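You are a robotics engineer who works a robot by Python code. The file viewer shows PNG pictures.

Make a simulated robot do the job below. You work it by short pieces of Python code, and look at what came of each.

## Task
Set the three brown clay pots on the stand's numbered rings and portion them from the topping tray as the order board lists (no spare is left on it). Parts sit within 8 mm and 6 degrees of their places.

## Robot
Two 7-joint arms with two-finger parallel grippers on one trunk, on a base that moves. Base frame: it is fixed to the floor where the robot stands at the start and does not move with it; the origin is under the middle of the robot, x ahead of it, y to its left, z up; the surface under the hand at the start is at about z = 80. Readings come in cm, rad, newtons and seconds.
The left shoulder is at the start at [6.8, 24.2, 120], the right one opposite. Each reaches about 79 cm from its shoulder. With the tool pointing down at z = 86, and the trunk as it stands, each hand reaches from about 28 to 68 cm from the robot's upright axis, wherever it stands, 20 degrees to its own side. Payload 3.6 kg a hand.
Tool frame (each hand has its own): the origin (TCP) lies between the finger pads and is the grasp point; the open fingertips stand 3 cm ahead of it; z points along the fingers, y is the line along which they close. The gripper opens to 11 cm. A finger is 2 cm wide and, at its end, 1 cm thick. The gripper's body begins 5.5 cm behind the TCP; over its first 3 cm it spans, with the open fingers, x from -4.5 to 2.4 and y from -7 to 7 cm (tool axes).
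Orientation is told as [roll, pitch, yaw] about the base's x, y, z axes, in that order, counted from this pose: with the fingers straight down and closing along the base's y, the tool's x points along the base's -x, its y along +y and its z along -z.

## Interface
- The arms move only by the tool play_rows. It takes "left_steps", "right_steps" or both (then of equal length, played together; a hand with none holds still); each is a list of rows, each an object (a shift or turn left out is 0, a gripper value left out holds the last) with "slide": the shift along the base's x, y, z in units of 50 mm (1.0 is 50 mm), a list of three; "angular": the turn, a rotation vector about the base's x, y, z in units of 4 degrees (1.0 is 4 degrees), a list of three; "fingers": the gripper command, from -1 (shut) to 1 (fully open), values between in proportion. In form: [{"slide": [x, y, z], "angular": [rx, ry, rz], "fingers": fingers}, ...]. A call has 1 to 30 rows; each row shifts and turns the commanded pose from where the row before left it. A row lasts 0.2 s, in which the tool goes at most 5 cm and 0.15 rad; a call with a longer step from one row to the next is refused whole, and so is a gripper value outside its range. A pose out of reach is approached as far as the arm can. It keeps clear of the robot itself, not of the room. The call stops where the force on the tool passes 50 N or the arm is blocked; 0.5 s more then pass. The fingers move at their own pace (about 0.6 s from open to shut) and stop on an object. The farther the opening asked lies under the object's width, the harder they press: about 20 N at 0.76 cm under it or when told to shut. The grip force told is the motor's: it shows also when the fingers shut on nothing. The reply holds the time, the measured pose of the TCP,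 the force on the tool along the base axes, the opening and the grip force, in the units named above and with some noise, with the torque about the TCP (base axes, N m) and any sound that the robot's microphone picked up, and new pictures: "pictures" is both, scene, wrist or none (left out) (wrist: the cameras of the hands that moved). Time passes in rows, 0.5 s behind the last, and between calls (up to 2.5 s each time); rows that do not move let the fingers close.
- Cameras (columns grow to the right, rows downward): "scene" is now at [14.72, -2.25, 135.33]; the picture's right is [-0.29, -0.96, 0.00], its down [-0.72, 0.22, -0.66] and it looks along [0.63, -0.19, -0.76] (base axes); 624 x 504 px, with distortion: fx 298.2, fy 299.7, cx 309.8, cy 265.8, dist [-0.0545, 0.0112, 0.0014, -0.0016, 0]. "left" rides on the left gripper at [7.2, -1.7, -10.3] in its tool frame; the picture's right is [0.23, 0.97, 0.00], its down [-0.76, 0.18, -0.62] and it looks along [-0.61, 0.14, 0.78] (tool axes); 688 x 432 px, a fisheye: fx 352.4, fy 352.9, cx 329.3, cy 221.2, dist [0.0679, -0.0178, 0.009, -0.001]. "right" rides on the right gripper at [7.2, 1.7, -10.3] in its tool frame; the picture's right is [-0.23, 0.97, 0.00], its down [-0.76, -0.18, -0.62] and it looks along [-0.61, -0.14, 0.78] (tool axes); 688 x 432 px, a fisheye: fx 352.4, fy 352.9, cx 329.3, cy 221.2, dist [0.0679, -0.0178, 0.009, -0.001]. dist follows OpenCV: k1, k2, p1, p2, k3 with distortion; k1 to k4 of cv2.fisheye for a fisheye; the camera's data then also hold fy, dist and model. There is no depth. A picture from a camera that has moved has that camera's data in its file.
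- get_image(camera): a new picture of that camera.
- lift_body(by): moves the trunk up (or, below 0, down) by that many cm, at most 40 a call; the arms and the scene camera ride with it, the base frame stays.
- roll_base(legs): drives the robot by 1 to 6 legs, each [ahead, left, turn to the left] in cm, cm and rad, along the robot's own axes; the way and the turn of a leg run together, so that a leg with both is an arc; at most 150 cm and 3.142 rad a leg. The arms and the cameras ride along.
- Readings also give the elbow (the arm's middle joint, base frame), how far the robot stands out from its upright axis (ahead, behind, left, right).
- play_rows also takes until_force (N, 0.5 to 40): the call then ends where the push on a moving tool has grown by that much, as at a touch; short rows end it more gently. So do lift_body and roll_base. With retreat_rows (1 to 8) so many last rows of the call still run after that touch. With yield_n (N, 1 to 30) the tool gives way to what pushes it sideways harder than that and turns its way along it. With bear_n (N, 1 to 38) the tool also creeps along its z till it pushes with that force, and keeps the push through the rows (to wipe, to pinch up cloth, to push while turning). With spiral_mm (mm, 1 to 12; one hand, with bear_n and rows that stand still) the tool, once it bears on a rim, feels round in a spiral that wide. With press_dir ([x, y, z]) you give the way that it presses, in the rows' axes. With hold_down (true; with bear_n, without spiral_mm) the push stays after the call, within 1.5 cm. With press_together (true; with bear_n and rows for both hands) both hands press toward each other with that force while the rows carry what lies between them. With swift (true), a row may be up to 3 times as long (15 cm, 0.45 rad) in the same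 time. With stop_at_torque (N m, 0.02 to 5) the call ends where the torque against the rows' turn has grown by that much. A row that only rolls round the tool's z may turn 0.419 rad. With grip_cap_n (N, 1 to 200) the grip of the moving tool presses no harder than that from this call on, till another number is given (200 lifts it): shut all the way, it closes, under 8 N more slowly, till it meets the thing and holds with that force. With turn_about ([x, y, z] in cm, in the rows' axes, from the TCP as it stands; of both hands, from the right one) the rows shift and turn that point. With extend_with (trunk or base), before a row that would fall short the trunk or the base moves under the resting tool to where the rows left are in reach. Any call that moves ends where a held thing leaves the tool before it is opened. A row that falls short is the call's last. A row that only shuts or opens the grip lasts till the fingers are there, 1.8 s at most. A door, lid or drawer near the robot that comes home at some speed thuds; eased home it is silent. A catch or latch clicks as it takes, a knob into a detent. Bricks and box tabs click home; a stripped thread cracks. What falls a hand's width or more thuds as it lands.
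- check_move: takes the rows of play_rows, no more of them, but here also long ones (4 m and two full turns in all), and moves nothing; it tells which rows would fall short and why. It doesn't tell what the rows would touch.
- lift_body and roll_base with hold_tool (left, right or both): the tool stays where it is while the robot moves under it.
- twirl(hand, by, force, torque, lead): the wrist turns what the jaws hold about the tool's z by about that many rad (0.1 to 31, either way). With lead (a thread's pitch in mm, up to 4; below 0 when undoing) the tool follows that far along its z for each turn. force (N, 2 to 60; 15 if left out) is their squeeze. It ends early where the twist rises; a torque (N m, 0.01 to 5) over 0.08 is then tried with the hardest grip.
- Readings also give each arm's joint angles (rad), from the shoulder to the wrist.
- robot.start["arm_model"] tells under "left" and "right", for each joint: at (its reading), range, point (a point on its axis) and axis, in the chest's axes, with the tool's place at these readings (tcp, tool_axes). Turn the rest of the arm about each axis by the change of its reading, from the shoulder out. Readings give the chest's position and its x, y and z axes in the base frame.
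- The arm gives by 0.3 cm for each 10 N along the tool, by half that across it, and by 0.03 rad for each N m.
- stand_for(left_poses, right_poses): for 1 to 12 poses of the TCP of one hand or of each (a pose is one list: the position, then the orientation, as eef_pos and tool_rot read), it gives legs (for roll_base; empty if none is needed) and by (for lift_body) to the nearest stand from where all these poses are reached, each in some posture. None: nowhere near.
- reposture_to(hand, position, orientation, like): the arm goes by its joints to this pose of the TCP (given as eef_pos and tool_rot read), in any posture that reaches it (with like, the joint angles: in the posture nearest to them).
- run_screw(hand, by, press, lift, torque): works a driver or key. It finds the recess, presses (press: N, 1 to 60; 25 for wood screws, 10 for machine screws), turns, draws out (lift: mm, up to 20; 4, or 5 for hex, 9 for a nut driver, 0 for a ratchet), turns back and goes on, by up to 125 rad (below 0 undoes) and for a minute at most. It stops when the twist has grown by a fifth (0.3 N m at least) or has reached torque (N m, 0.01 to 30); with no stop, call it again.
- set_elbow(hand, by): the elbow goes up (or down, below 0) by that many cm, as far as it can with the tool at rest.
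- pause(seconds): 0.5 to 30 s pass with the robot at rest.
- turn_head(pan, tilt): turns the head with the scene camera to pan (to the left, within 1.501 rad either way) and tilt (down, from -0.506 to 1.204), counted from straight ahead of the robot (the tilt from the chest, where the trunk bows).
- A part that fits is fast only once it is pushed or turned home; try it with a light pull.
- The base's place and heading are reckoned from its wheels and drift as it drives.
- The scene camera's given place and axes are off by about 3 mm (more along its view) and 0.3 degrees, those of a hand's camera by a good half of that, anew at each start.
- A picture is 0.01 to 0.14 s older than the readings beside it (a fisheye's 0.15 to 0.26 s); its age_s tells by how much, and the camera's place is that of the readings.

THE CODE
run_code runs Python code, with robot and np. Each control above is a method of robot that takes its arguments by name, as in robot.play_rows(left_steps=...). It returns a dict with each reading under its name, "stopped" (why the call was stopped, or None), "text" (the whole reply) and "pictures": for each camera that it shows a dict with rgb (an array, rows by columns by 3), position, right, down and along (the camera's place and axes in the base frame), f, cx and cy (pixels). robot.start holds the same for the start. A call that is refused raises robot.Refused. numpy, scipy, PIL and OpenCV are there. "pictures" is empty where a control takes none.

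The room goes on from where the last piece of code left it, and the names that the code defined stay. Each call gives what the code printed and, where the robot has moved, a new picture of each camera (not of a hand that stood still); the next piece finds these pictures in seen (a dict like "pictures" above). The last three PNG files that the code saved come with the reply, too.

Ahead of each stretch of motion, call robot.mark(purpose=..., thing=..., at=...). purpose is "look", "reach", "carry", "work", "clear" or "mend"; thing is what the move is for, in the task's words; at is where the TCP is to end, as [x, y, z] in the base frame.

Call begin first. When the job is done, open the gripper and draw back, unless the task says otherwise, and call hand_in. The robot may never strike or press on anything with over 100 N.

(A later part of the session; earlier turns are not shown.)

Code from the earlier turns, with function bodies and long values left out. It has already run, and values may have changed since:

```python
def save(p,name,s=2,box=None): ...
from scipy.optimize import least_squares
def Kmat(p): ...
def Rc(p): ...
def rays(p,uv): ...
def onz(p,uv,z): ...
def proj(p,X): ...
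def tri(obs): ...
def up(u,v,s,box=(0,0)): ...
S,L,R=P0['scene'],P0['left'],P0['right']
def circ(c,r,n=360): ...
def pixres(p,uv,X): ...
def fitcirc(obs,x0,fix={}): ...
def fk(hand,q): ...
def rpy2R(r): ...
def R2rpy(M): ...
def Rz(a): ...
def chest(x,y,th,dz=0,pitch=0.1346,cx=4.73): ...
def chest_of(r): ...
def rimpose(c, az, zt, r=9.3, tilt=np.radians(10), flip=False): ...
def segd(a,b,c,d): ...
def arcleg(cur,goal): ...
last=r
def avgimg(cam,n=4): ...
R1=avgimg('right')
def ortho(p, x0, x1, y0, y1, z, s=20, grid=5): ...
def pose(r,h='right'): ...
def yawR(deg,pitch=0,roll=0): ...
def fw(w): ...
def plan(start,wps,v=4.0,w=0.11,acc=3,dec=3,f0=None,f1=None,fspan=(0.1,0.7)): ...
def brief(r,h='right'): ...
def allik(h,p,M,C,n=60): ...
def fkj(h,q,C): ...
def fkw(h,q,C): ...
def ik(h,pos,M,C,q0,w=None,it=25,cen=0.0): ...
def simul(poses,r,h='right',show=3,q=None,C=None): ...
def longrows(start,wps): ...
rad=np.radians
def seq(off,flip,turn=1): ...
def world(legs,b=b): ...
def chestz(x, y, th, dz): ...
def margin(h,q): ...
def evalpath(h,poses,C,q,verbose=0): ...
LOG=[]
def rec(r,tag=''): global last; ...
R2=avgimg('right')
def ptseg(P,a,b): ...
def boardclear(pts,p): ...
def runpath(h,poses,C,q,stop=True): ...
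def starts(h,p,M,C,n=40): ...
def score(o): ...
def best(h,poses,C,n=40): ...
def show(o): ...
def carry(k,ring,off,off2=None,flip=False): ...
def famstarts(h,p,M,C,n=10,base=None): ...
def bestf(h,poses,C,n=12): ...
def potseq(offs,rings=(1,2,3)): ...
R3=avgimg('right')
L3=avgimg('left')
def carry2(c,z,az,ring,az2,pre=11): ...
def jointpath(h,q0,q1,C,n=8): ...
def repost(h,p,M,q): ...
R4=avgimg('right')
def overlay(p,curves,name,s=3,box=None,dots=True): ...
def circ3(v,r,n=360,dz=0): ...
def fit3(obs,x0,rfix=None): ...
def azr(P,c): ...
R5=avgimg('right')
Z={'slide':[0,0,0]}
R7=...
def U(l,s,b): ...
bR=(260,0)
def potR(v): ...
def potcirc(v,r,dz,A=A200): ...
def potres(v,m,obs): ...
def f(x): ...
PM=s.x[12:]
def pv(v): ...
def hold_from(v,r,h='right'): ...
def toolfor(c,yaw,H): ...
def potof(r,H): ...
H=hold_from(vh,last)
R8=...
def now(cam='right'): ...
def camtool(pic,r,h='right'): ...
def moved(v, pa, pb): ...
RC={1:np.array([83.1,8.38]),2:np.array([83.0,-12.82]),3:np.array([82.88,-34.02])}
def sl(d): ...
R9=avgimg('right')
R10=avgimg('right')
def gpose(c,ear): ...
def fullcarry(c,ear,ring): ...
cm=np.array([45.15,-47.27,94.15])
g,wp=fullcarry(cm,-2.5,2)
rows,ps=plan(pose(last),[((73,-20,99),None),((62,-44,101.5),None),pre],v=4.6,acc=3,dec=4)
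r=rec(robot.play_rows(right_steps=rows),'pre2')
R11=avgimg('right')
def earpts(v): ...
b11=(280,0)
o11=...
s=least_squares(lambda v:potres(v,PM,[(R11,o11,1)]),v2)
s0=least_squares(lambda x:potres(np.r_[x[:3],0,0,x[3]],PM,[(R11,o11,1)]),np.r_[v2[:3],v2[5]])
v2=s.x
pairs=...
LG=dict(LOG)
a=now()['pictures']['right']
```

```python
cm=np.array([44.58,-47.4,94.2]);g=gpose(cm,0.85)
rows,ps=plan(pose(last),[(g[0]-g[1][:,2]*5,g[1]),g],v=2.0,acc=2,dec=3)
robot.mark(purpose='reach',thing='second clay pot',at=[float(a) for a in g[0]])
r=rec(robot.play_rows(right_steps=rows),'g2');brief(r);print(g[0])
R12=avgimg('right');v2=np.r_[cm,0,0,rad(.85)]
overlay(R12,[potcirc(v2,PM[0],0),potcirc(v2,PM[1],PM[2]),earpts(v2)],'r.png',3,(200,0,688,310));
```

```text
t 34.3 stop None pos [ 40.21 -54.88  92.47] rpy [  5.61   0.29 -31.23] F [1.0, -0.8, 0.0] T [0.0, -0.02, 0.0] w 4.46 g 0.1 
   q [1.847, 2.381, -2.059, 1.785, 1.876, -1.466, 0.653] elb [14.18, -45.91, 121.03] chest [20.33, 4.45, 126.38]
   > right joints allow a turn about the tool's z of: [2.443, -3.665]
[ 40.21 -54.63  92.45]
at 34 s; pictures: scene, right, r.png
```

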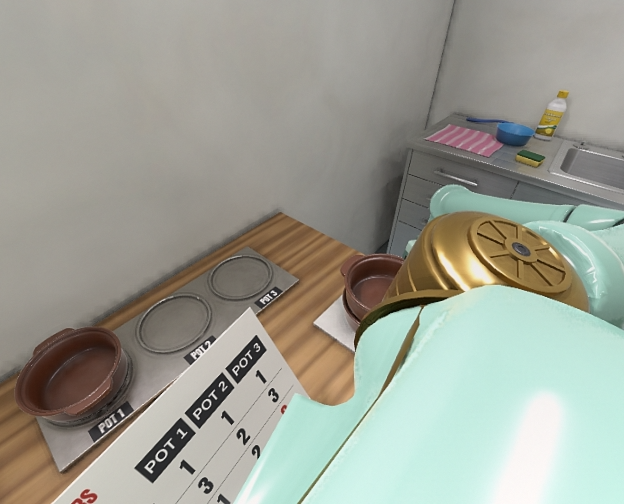

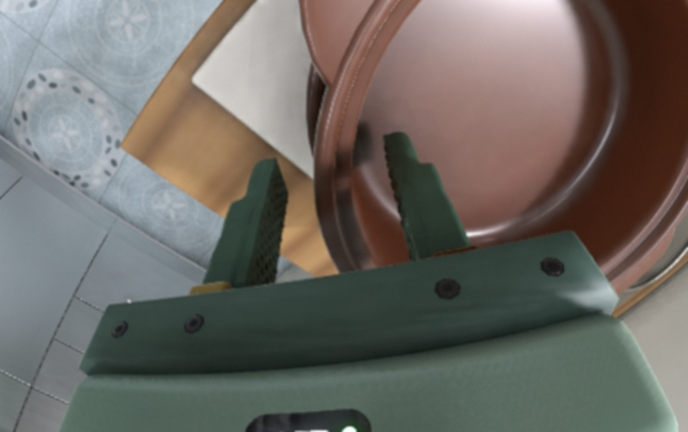

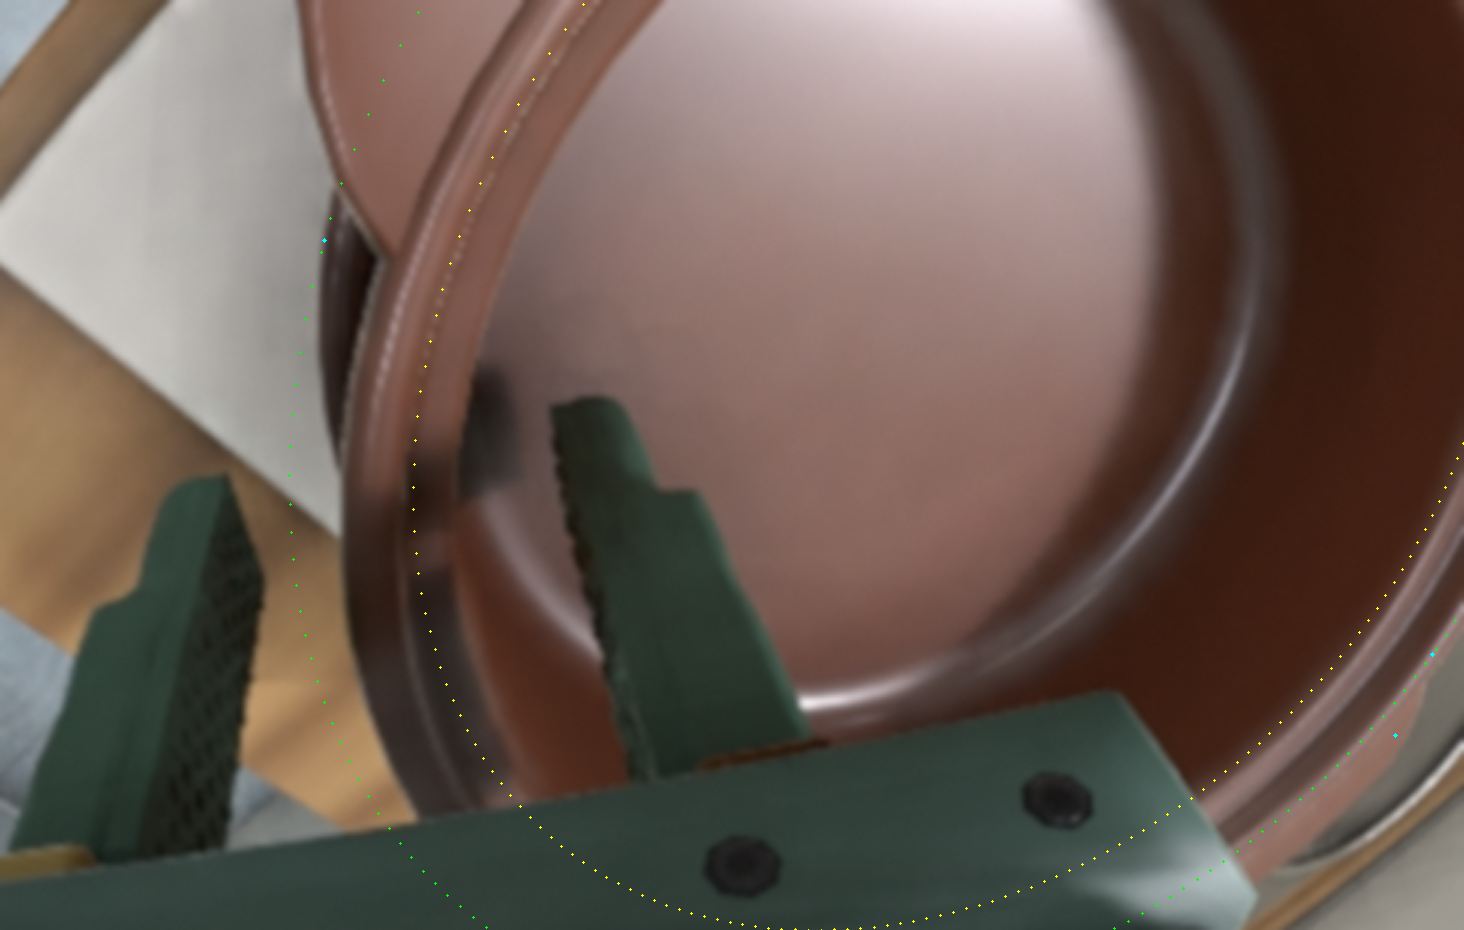

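```python
a=now();print(a['text'],a['taken']);a=a['pictures']['right'];print(a['age_s'],a['position'],R12['position'],np.abs(a['rgb'].astype(int)-R12['rgb']).mean())
b12=(200,0)
o12=dict(lip=U([(372,285),(348,400),(340,520),(350,650),(378,750),(412,815),(1462,615),(1428,675)],3,b12),
 led=U([(665,3),(590,95),(530,205),(485,330),(460,460),(457,590),(485,720),(1462,450),(1420,560),(1350,660),(1250,765)],3,b12),
 jun={(1,1):up(383,260,3,b12),(0,1):up(1428,678,3,b12)},cor={(0,1):up(1402,755,3,b12)})
s=least_squares(lambda v:potres(v,PM,[(R12,o12,1)]),v2);print(pv(s.x),np.std(s.fun))
s0=least_squares(lambda x:potres(np.r_[x[:3],0,0,x[3]],PM,[(R12,o12,1)]),np.r_[v2[:3],v2[5]]);print(s0.x[:3],np.degrees(s0.x[3]),np.std(s0.fun))
print(onz(R12,up(0,237,3,b12),80.6),onz(R11,(209,59),80.6),onz(R5,up(408,16,2.2),80.6))
# first pot's hold, for comparison: TCP in the pot's frame
print(H[0],np.hypot(*H[0][:2]),np.degrees(np.arctan2(H[0][1],H[0][0])))
Hn=hold_from(np.r_[s0.x[:3],0,0,s0.x[3]],last);print(Hn[0],np.hypot(*Hn[0][:2]),np.degrees(np.arctan2(Hn[0][1],Hn[0][0])),np.degrees(R2rpy(Hn[1])))
```

```text
taken 
0.237 [ 34.48 -50.68 102.9 ] [ 34.48 -50.68 102.9 ] 5.790428509905254
(array([ 45.19, -47.34,  94.01]), array([-0.92, -1.35,  0.12])) 0.9086603418036298
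[ 45.13 -47.32  94.13] 0.002478325053743555 1.085605534690917
[ 33.89 -58.58  80.6 ] [ 32.96 -59.15  80.6 ] [ 33.73 -58.81  80.6 ]
[-5.11 -6.72 -1.79] 8.445137288904776 -127.2773290520271
[-4.92 -7.56 -1.66] 9.022286746969804 -123.08307616552291 [  5.61   0.29 -31.23]
at 34 s; pictures: none, as the robot has not moved
```

```python
cm=np.array([45.15,-47.32,94.1]);p,M=pose(last);u=M[:,1].copy();u[2]=0;u/=np.linalg.norm(u)
r=rec(robot.play_rows(right_steps=[dict(sl(u*.3),fingers=fw(3.2)),dict(sl(u*.3+[0,0,-.1]),fingers=fw(2.2)),{'fingers':-1}]),'close2');brief(r)
if 0.4<r['right_width']<1.0:
    p,M=pose(r);robot.mark(purpose='carry',thing='second clay pot',at=[78.5,-20,89.2])
    rows,ps=plan((p,M),[(p+[0,0,3.5],None)],v=1.1,acc=2,dec=2)
    r=rec(robot.play_rows(right_steps=rows),'lift2');brief(r)
    R13=avgimg('right');S13=avgimg('scene');save(R13,'r.png',3.5,(260,0,688,310))
```

```text
t 35.4 stop None pos [ 40.66 -54.3   92.31] rpy [  5.16   0.4  -31.46] F [1.8, -1.2, -0.2] T [-0.17, 0.16, -0.16] w 0.59 g 20.3 
   q [1.841, 2.372, -2.068, 1.805, 1.861, -1.456, 0.684] elb [14.32, -46.13, 121.05] chest [20.43, 4.44, 126.36]
   > right joints allow a turn about the tool's z of: [2.443, -3.665]
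t 37.8 stop None pos [ 40.45 -54.31  95.93] rpy [  5.5    0.11 -31.17] F [-0.5, 0.1, -8.8] T [-0.53, 0.31, 0.01] w 0.59 g 20.1 
   q [1.78, 2.396, -1.95, 1.861, 1.943, -1.536, 0.716] elb [13.63, -45.77, 122.79] chest [20.4, 4.43, 126.41]
   > right joints allow a turn about the tool's z of: [3.142, -3.84]
at 38 s; pictures: scene, right, r.png
```

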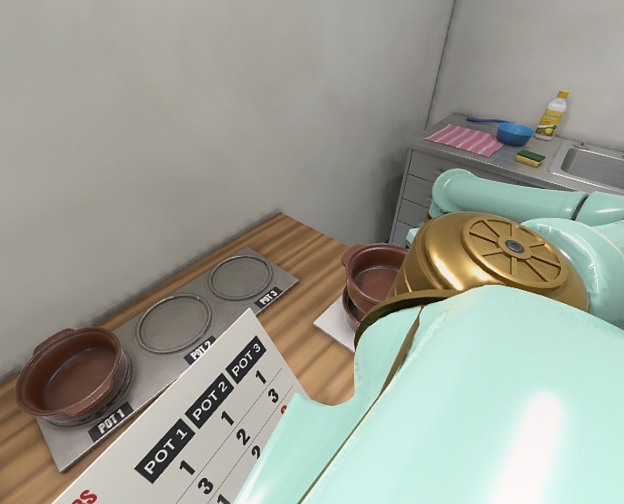

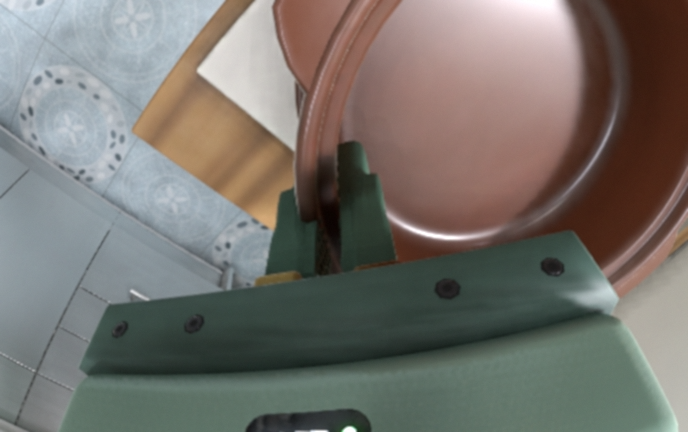

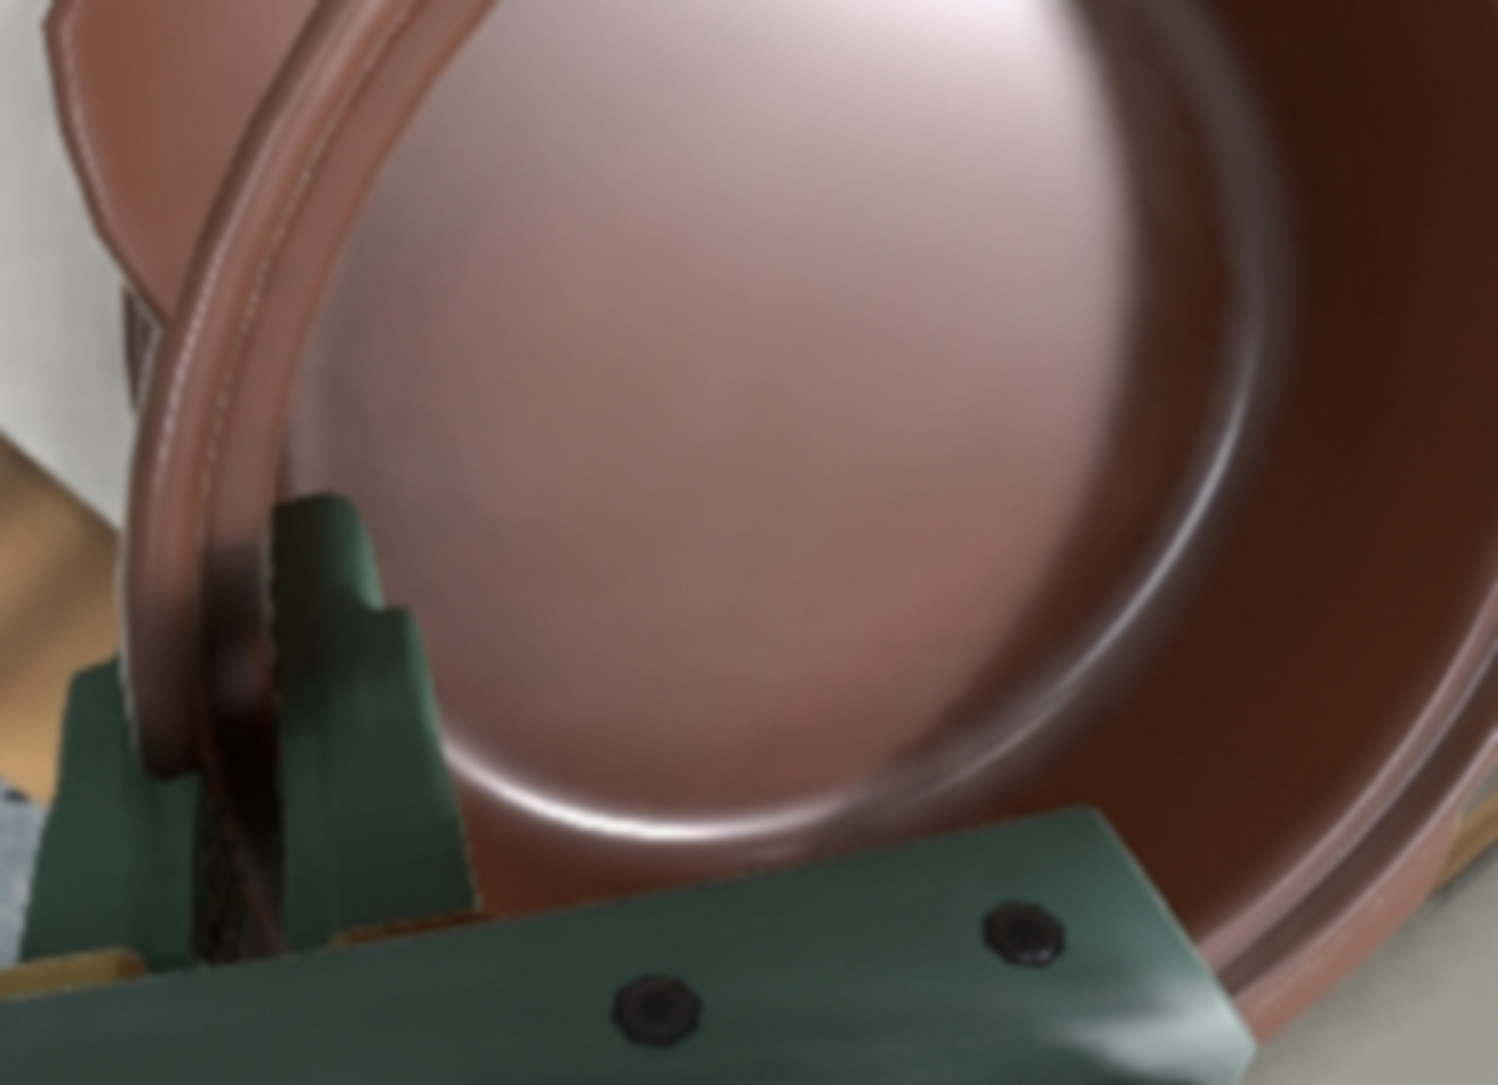

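```python
o13=dict(lip=U([(150,350),(125,470),(115,590),(125,700),(1495,742),(1460,812)],3.5,bR),
 led=U([(497,3),(425,95),(365,205),(315,330),(283,450),(1492,570),(1435,690),(1345,810),(1245,900)],3.5,bR),
 cor={(1,1):up(42,18,3.5,bR),(0,1):up(1430,890,3.5,bR)},jun={(1,1):up(155,322,3.5,bR),(0,1):up(1458,815,3.5,bR)})
s=least_squares(lambda v:potres(v,PM,[(R13,o13,1)]),np.r_[cm+[0,0,3.5],0,0,0]);vh2=s.x;print(pv(s.x),np.std(s.fun))
H2=hold_from(vh2,last);print(H2[0],np.degrees(R2rpy(H2[1])))
wp=[toolfor((60,-45.5,98),0,H2),toolfor((76,-31,95.5),0,H2),toolfor((82.3,-17,93),0,H2),toolfor((*RC[2],90.8),0,H2)]
rows,ps=plan(pose(last),wp,v=3.4,acc=4,dec=6);print(len(rows))
q=simul(ps+[toolfor((*RC[2],88.2),0,H2)],last);print(robot.check_move(right_steps=rows)['text'])
overlay(S13,[potcirc(vh2,PM[0],0),earpts(vh2)],'s.png',10,(330,225,430,325));
```

```text
(array([ 44.97, -47.  ,  97.95]), array([-0.26, -0.05,  0.26])) 1.5553541869267162
[-4.55 -7.28 -2.04] [  5.7    0.3  -31.43]
21
0 [ 40.45 -54.31  95.93] e 0.0 [ 1.78  2.4  -1.95  1.86  1.94 -1.54  0.71] elb [ 13.44 -46.05 122.59] clr 32.6 dq 0
3 [ 45.54 -54.12  95.95] e 0.0 [ 1.83  2.25 -1.97  1.79  1.96 -1.55  0.8 ] elb [ 17.74 -47.88 122.15] clr 32.6 dq 0.07
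6 [ 55.63 -52.74  95.95] e 0.0 [ 1.9   1.94 -2.07  1.6   2.   -1.5   0.89] elb [ 27.27 -49.72 122.75] clr 32.6 dq 0.11
9 [ 64.13 -47.41  95.12] e 0.0 [ 1.91  1.64 -2.2   1.49  2.05 -1.34  0.99] elb [ 36.28 -48.79 124.61] clr 32.0 dq 0.1
12 [ 70.53 -39.63  93.69] e 0.0 [ 1.84  1.35 -2.25  1.42  2.1  -1.18  1.1 ] elb [ 44.3  -45.41 126.01] clr 28.1 dq 0.1
15 [ 75.5  -30.85  92.35] e 0.0 [ 1.75  1.07 -2.25  1.33  2.15 -1.09  1.23] elb [ 50.88 -40.1  126.02] clr 24.0 dq 0.09
18 [ 78.01 -23.01  90.45] e 0.0 [ 1.68  0.86 -2.24  1.24  2.17 -1.04  1.33] elb [ 54.92 -34.74 124.99] clr 20.5 dq 0.09
21 [ 78.45 -20.1   88.76] e 0.0 [ 1.64  0.78 -2.23  1.19  2.17 -1.    1.36] elb [ 56.11 -32.45 123.92] clr 18.9 dq 0.04
22 [ 78.45 -20.1   86.16] e 0.0 [ 1.56  0.74 -2.22  1.12  2.17 -0.96  1.31] elb [ 56.34 -31.54 122.17] clr 17.5 dq 0.07
every row is in reach
at 38 s; pictures: scene, s.png
```

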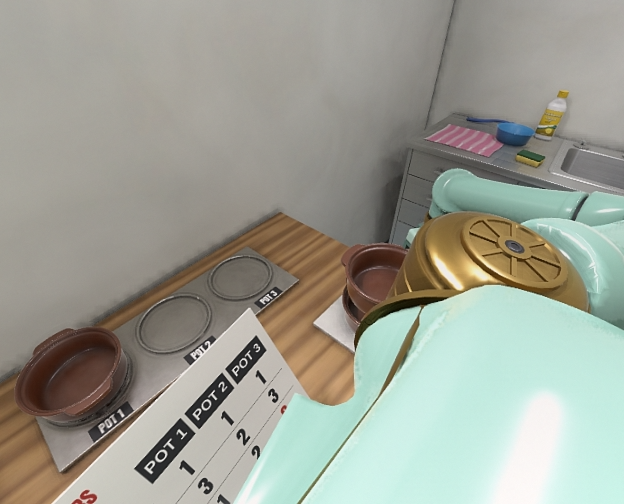

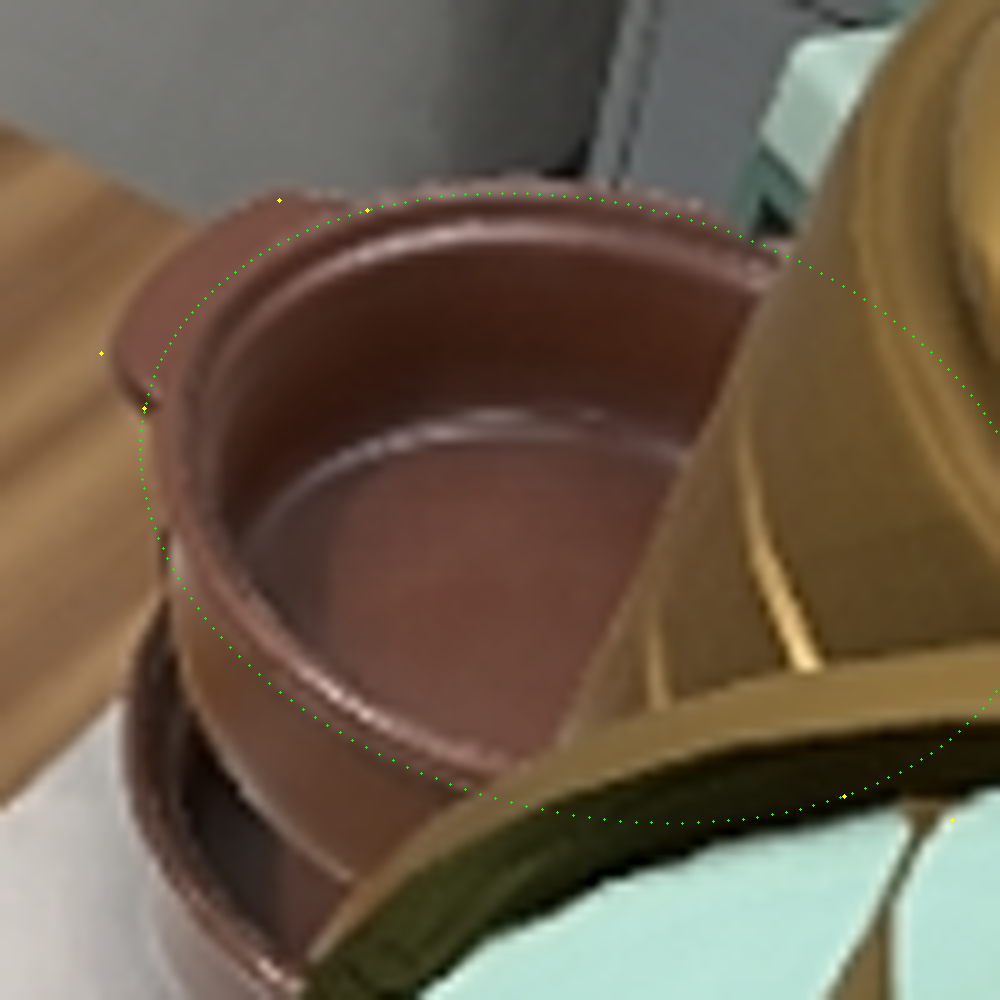

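```python
robot.mark(purpose='carry',thing='second clay pot',at=[float(a) for a in wp[-1][0]-[0,0,2.4]])
r=rec(robot.play_rows(right_steps=rows+[Z]),'carry2');brief(r)
R14=avgimg('right');S14=avgimg('scene');v14=moved(vh2,R13,R14);print(pv(v14))
def labels():
    o=[]
    for i in RC:
        for dx in (-13.2,-10.27):
            for dy in (-3.96,3.96): o.append([RC[i][0]+dx,RC[i][1]+dy,81])
    return np.array(o)
rings=np.vstack([circ([*RC[i],81.35],8.75,90) for i in RC])
overlay(R14,[potcirc(v14,PM[0],0),labels(),rings],'r.png',2.2);overlay(S14,[potcirc(v14,PM[0],0),labels(),rings],'s.png',5,(0,230,300,460));
```

```text
t 43.4 stop None pos [ 78.58 -20.12  88.87] rpy [  5.61   0.4  -31.63] F [-0.7, -0.5, -7.5] T [-0.6, 0.36, 0.01] w 0.59 g 20.2 
   q [1.578, 0.785, -2.143, 1.175, 2.126, -1.04, 1.375] elb [55.92, -32.78, 123.34] chest [20.31, 4.42, 126.98]
   > right joints allow a turn about the tool's z of: [1.745, -4.538]
(array([ 82.97, -13.03,  90.98]), array([ 0.03,  0.08, -0.2 ]))
at 43 s; pictures: scene, right, r.png, s.png
```

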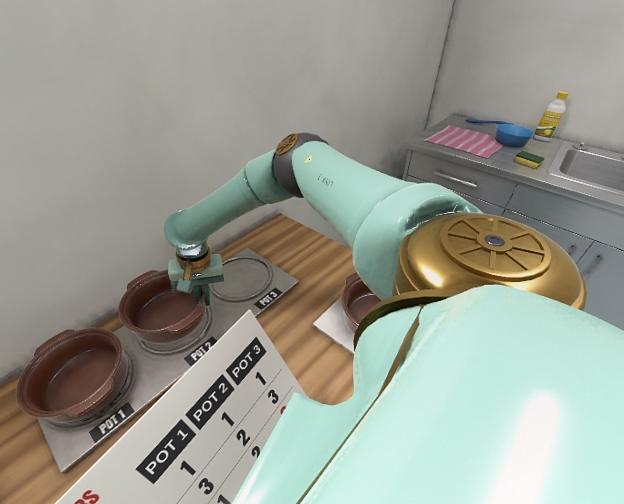

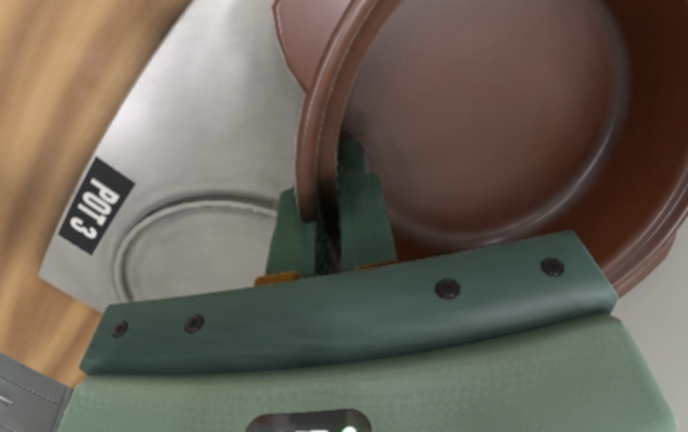

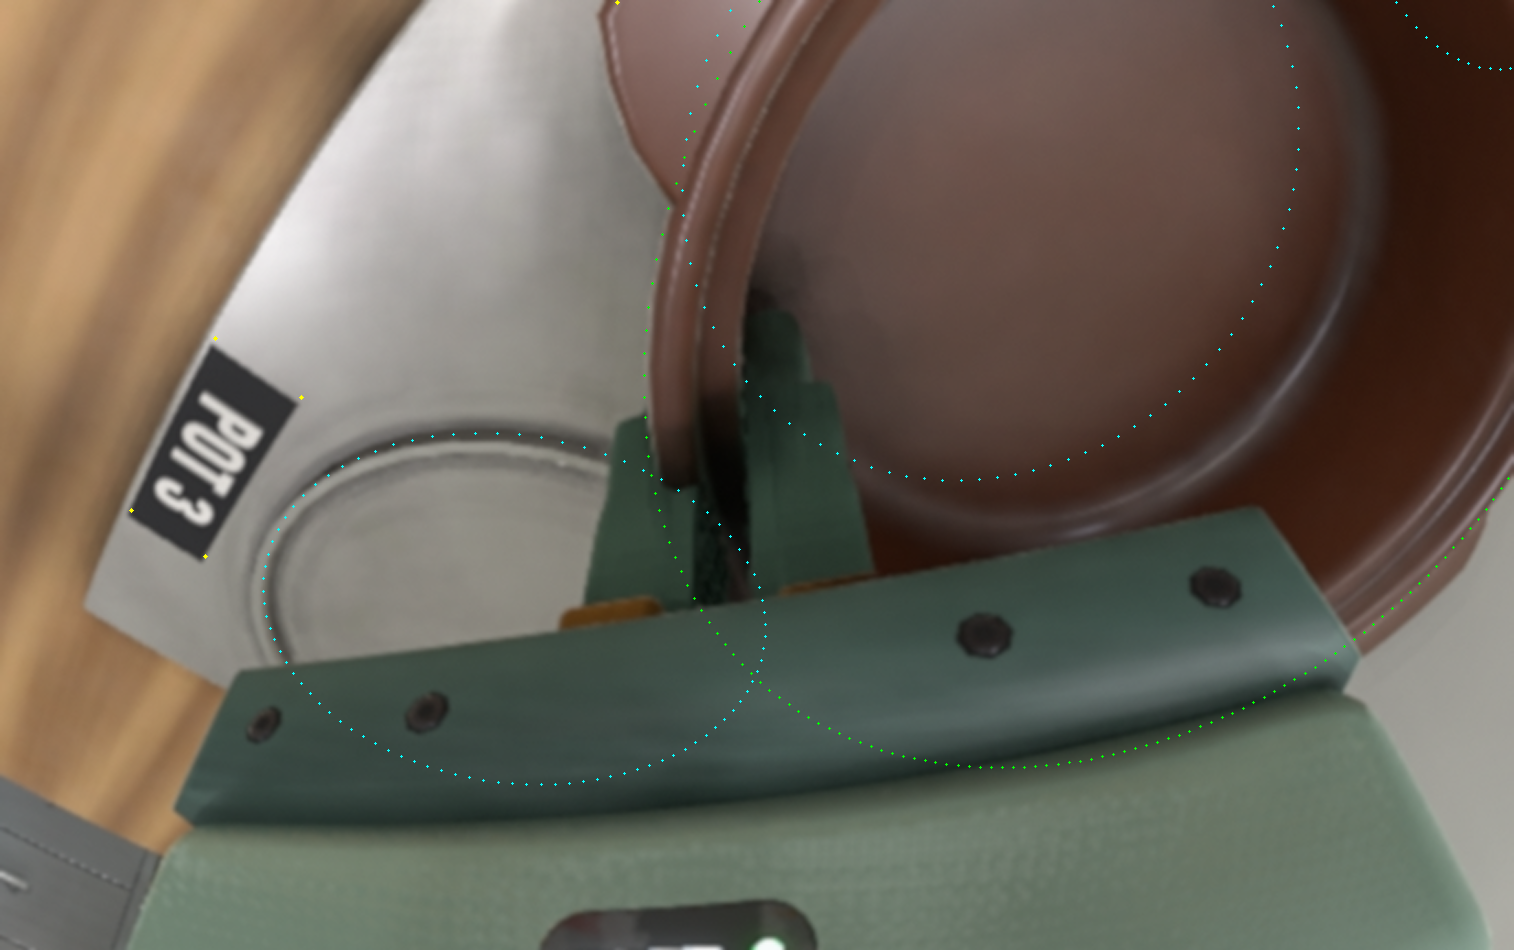

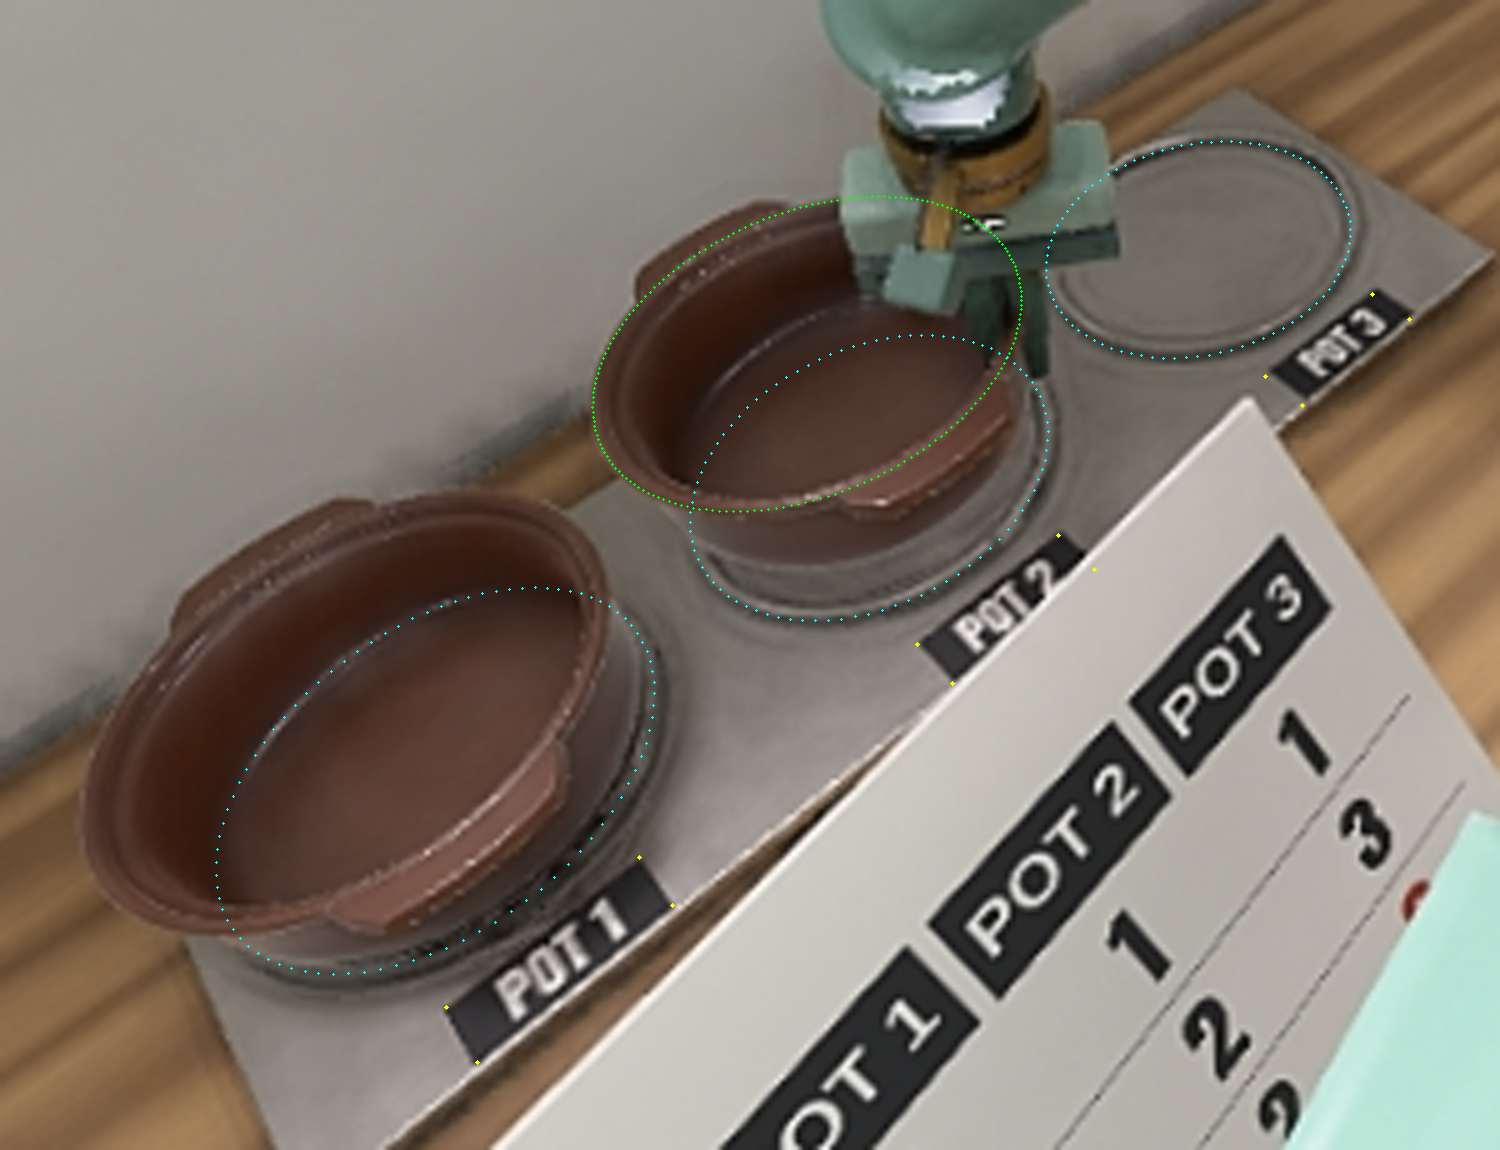

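```python
lb=onz(R14,U([(211,345),(298,402),(203,561),(128,514)],2.2,(0,0)),81);cl=lb.mean(0);print(cl)
tgt=RC[2]+(cl[:2]-(RC[3]+[-11.73,0]));d=tgt-v14[:2];print(tgt,d)
def setdown(d,h):
    n=int((h-0.7)/0.5);rest=h-0.7-n*.5
    return [sl([d[0]/n,d[1]/n,-(h-0.7)/n])]*n+[sl([0,0,-.25])]+[sl([0,0,-.15])]*7
r=rec(robot.play_rows(right_steps=setdown(d,v14[2]-88.4),until_force=6),'set2');brief(r)
R15=avgimg('right',2);v15=moved(vh2,R13,R15);print(pv(v15))
if r['stopped'] and v15[2]<88.65:
    p,M=pose(last);robot.mark(purpose='clear',thing='clay pot 2',at=[float(a) for a in p-M[:,2]*8.5])
    rows,ps=plan((p,M),[(p-M[:,2]*8.5,None)],v=2.5,acc=2,dec=3)
    r=rec(robot.play_rows(right_steps=[{'slide':[0,0,-0.02],'fingers':fw(1.6)},{'fingers':fw(4.5)}]+rows),'rel2');brief(r)
    R16=avgimg('right');S16=avgimg('scene');vv=np.r_[RC[2],88.4,0,0,0]
    overlay(R16,[potcirc(vv,PM[0],0),labels(),rings,earpts(vv)],'r.png',2.2)
```

```text
[ 71.13 -34.27  81.  ]
[ 82.98 -13.07] [ 0.01 -0.04]
t 46.0 stop stopped in row 10 (right hand): the force on the tool changed by as much as was asked; the commanded pose now lies on the row's line, as far along as the tool got pos [ 78.53 -20.23  86.38] rpy [  5.67   0.23 -31.68] F [0.9, -0.5, -6.1] T [-0.64, 0.22, 0.0] w 0.59 g 20.1 
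   q [1.508, 0.757, -2.121, 1.11, 2.117, -1.0, 1.337] elb [55.63, -32.01, 121.62] chest [20.29, 4.45, 126.97]
   > right joints allow a turn about the tool's z of: [1.745, -4.363]
   > stopped in row 10 (right hand): the force on the tool changed by as much as was asked; the commanded pose now lies on the row's line, as far along as the tool got
(array([ 82.93, -12.98,  88.48]), array([ 0.07, -0.08, -0.26]))
t 48.3 stop None pos [ 78.07 -20.83  94.71] rpy [  5.73   0.52 -31.57] F [-0.5, 0.9, -0.6] T [0.02, 0.01, 0.01] w 4.5 g 0.0 
   q [1.709, 0.885, -2.119, 1.316, 2.124, -1.178, 1.47] elb [54.54, -35.12, 126.51] chest [20.31, 4.4, 126.84]
   > right joints allow a turn about the tool's z of: [1.571, -4.538]
at 48 s; pictures: scene, right, r.png
```

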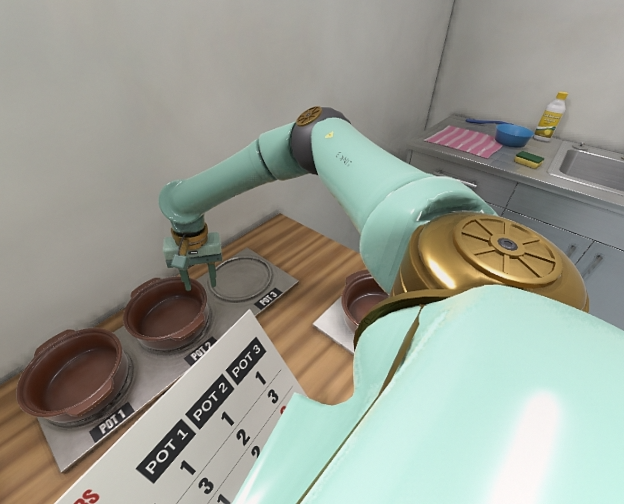

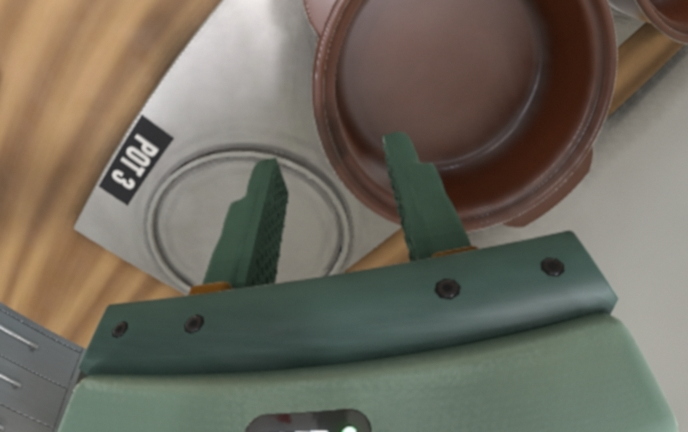

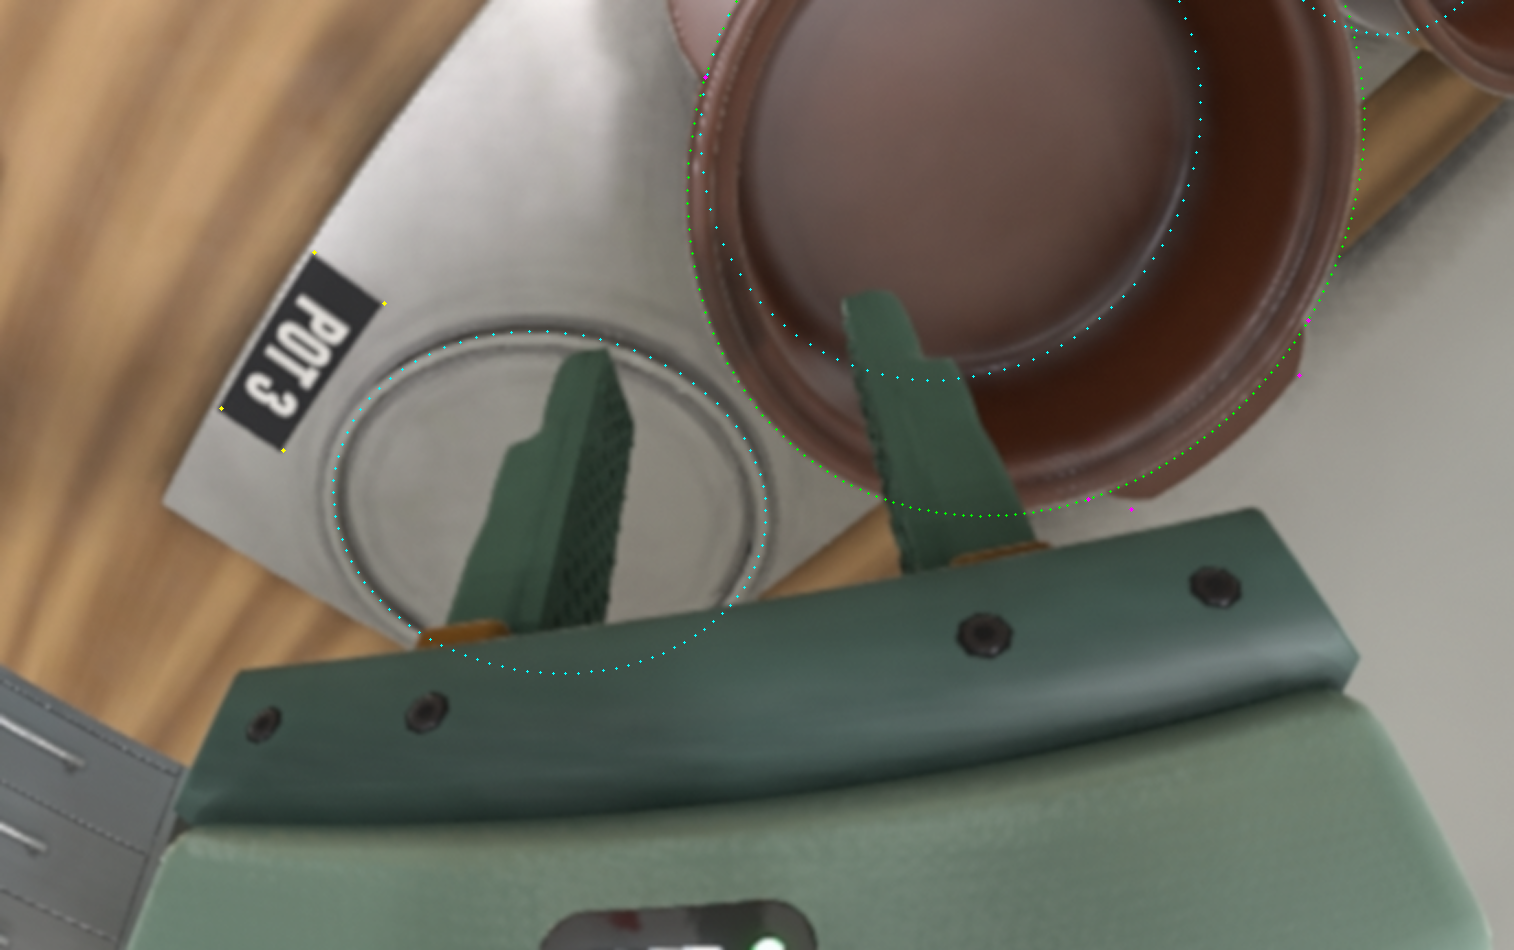

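```python
cb=np.array([45.15,-47.3,88.1]);g,wp=fullcarry(cb,-21.4,3);pre=(g[0]-g[1][:,2]*8.5,g[1])
rows,ps=plan(pose(last),[((66,-41,96.5),None),pre],v=4.4,acc=3,dec=5);print(len(rows))
q=simul(ps,last);_,ps2=plan(pre,wp,v=3.4);simul(ps2,last,q=q)
print(robot.check_move(right_steps=rows)['text'])
C=chest_of(last);o=bestf('right',ps2,C,40);print(show(o));jointpath('right',last['right_joint angles'],o['Q'][0],C)
```

```text
16
0 [ 78.07 -20.83  94.71] e 0.0 [ 1.71  0.88 -2.12  1.32  2.13 -1.18  1.47] elb [ 54.56 -35.25 126.37] clr 21.6 dq 0
3 [ 74.99 -28.66  95.62] e 0.0 [ 1.76  1.11 -2.14  1.43  2.09 -1.21  1.38] elb [ 50.13 -40.81 126.88] clr 23.9 dq 0.11
6 [ 67.98 -39.15  96.46] e 0.0 [ 1.85  1.47 -2.15  1.58  2.03 -1.31  1.23] elb [ 41.02 -47.12 126.2 ] clr 26.2 dq 0.12
9 [ 57.73 -46.58  96.33] e 0.0 [ 1.89  1.88 -2.1   1.76  1.93 -1.44  1.24] elb [ 28.99 -49.79 123.64] clr 29.8 dq 0.14
12 [ 45.99 -51.29  95.62] e 0.0 [ 1.83  2.27 -2.01  1.9   1.87 -1.49  1.18] elb [ 17.2  -47.71 122.33] clr 32.9 dq 0.13
15 [ 38.55 -52.73  94.9 ] e 0.0 [ 1.77  2.48 -2.    1.95  1.84 -1.44  1.08] elb [ 11.15 -44.77 122.91] clr 32.9 dq 0.1
16 [ 37.71 -52.82  94.81] e 0.0 [ 1.75  2.5  -2.    1.95  1.84 -1.42  1.06] elb [ 10.59 -44.44 123.23] clr 32.9 dq 0.02
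0 [ 37.71 -52.82  94.81] e 0.0 [ 1.75  2.5  -2.    1.95  1.84 -1.42  1.06] elb [ 10.59 -44.44 123.23] clr 32.9 dq 0
3 [ 38.14 -52.5   88.41] e 0.0 [ 1.92  2.48 -2.21  1.85  1.68 -1.33  1.02] elb [ 11.84 -44.33 118.95] clr 32.9 dq 0.1
6 [ 42.   -52.09  91.29] e 0.0 [ 1.95  2.4  -2.14  1.87  1.74 -1.46  1.11] elb [ 14.08 -45.63 119.03] clr 32.9 dq 0.09
9 [ 51.56 -51.28  92.15] e 0.0 [ 2.1   2.13 -2.25  1.73  1.79 -1.5   1.22] elb [ 22.56 -48.42 118.66] clr 32.9 dq 0.1
12 [ 60.98 -49.4   92.16] e 0.0 [ 2.21  1.76 -2.51  1.51  1.92 -1.3   1.16] elb [ 33.13 -49.24 122.45] clr 32.5 dq 0.15
15 [ 69.84 -45.64  91.62] e 0.0 [ 1.92  1.3  -2.55  1.24  2.29 -1.02  0.93] elb [ 44.92 -45.   126.94] clr 30.4 dq 0.17
18 [ 78.17 -41.32  89.73] e 0.0 [ 1.64  0.92 -2.54  0.78  2.77 -1.06  0.63] elb [ 53.34 -36.85 123.99] clr 24.6 dq 0.2
20 [ 78.4  -41.19  86.65] e 0.0 [ 1.48  0.86 -2.45  0.62  2.84 -1.07  0.55] elb [ 53.87 -35.23 120.61] clr 22.0 dq 0.11
every row is in reach
sc 1.21 m 0.36 cl 20.3 dq 0.20 q0 [ 0.71  2.2  -1.83  1.95  2.27 -0.45  0.52] q1 [ 0.96  0.89 -0.91  0.62  1.78 -1.48  0.84]
   [ 78.06 -20.9   94.65] [  5.77   0.46 -31.7 ] [ 54.53 -35.3  126.35] 21.6
   [ 72.08 -25.74  89.39] [  8.25   7.68 -34.22] [ 50.74 -39.98 123.76] 20.5
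   [ 65.67 -30.61  86.01] [ 10.31  12.39 -37.63] [ 45.98 -43.97 122.66] 21.7
   [ 59.17 -35.49  84.48] [ 11.53  14.52 -41.69] [ 40.72 -47.05 123.22] 23.2
   [ 52.88 -40.31  84.71] [ 11.71  14.1  -45.94] [ 35.5  -49.02 125.44] 25.3
   [ 47.05 -44.93  86.62] [ 10.8   11.28 -49.75] [ 30.81 -49.73 129.12] 28.7
   [ 41.92 -49.18  90.06] [  8.79   6.42 -52.45] [ 27.1  -49.1  133.92] 32.9
   [ 37.72 -52.81  94.82] [  5.53   0.01 -53.4 ] [ 24.66 -47.08 139.37] 32.9
at 48 s; pictures: scene
```

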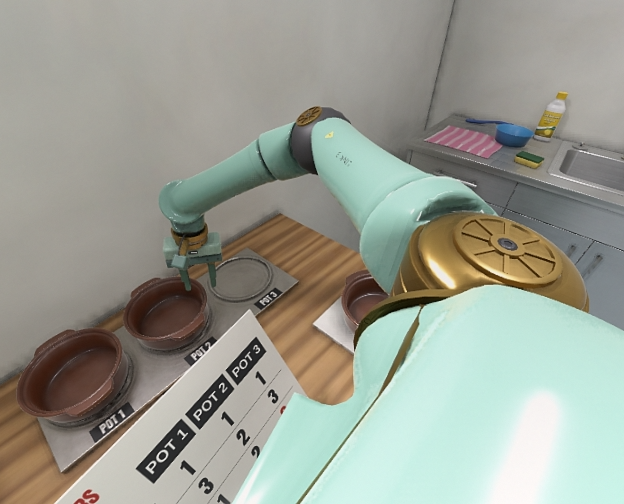

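```python
allw=[((66,-41,96.5),pose(last)[1]),((52,-49,96),pre[1]),pre]+wp+[(wp[-1][0]-[0,0,1],None),(wp[-1][0]+[-.5,-.7,9],None)]
print(robot.check_move(right_steps=longrows(pose(last),allw))['text'])
for dz in (0,-2,-4,-6):
    q=np.array(last['right_joint angles']);p,M,pts=fkw('right',q,C);z0=pts[3][2]
    while fkw('right',q,C)[2][3][2]>z0+dz+1e-3: q,_=ik('right',p,M,C,q+np.array([-.03,0,.04,0,0,0,0]))
    o=runpath('right',ps+ps2,C,q);print(dz,show(o))
```

```text
every row is in reach
0 sc 0.07 m 0.02 cl 21.6 dq 0.20 q0 [ 1.71  0.88 -2.12  1.32  2.13 -1.18  1.47] q1 [ 1.48  0.86 -2.45  0.62  2.84 -1.07  0.55]
-2 sc 0.46 m 0.14 cl 21.0 dq 0.20 q0 [ 1.58  0.92 -1.9   1.32  2.04 -1.29  1.52] q1 [ 1.39  0.9  -2.16  0.62  2.59 -1.14  0.64]
-4 sc 0.70 m 0.21 cl 20.4 dq 0.20 q0 [ 1.44  0.94 -1.67  1.32  1.97 -1.41  1.57] q1 [ 1.3   0.93 -1.86  0.62  2.38 -1.21  0.71]
-6 sc 0.89 m 0.27 cl 19.6 dq 0.20 q0 [ 1.32  0.94 -1.47  1.32  1.91 -1.51  1.6 ] q1 [ 1.21  0.94 -1.61  0.62  2.21 -1.27  0.76]
at 48 s; pictures: scene
```

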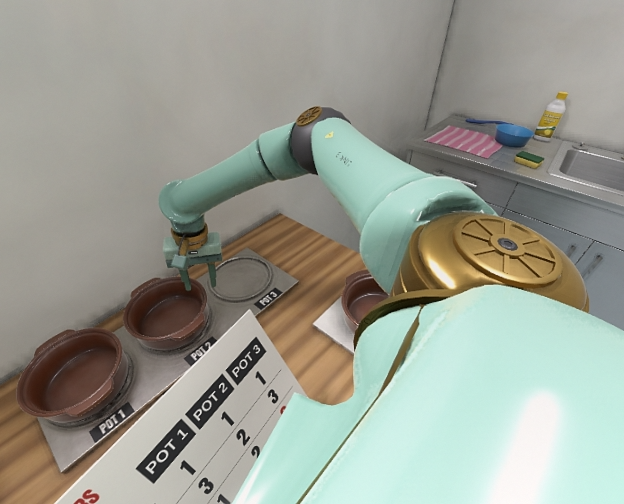

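```python
rows,ps=plan(pose(last),[((66,-41,96.5),yawR(-38,0,5.5)),pre],v=4.4,acc=3,dec=5)
robot.mark(purpose='reach',thing='third clay pot',at=[float(a) for a in g[0]])
r=rec(robot.play_rows(right_steps=rows+[Z]),'pre3');brief(r)
R17=avgimg('right');v3=np.r_[cb,0,0,rad(-21.4)]
overlay(R17,[potcirc(v3,PM[0],0),potcirc(v3,PM[1],PM[2]),earpts(v3)],'r.png',4,(280,0,650,260));
```

```text
t 52.1 stop None pos [ 37.7  -52.78  94.67] rpy [  5.61  -0.46 -53.46] F [0.5, -0.4, 0.2] T [0.01, 0.04, 0.03] w 4.5 g 0.0 
   q [1.655, 2.478, -1.986, 1.97, 1.852, -1.319, 1.037] elb [10.9, -44.92, 124.89] chest [20.39, 4.43, 126.06]
   > right joints allow a turn about the tool's z of: [2.967, -4.014]
at 52 s; pictures: scene, right, r.png
```

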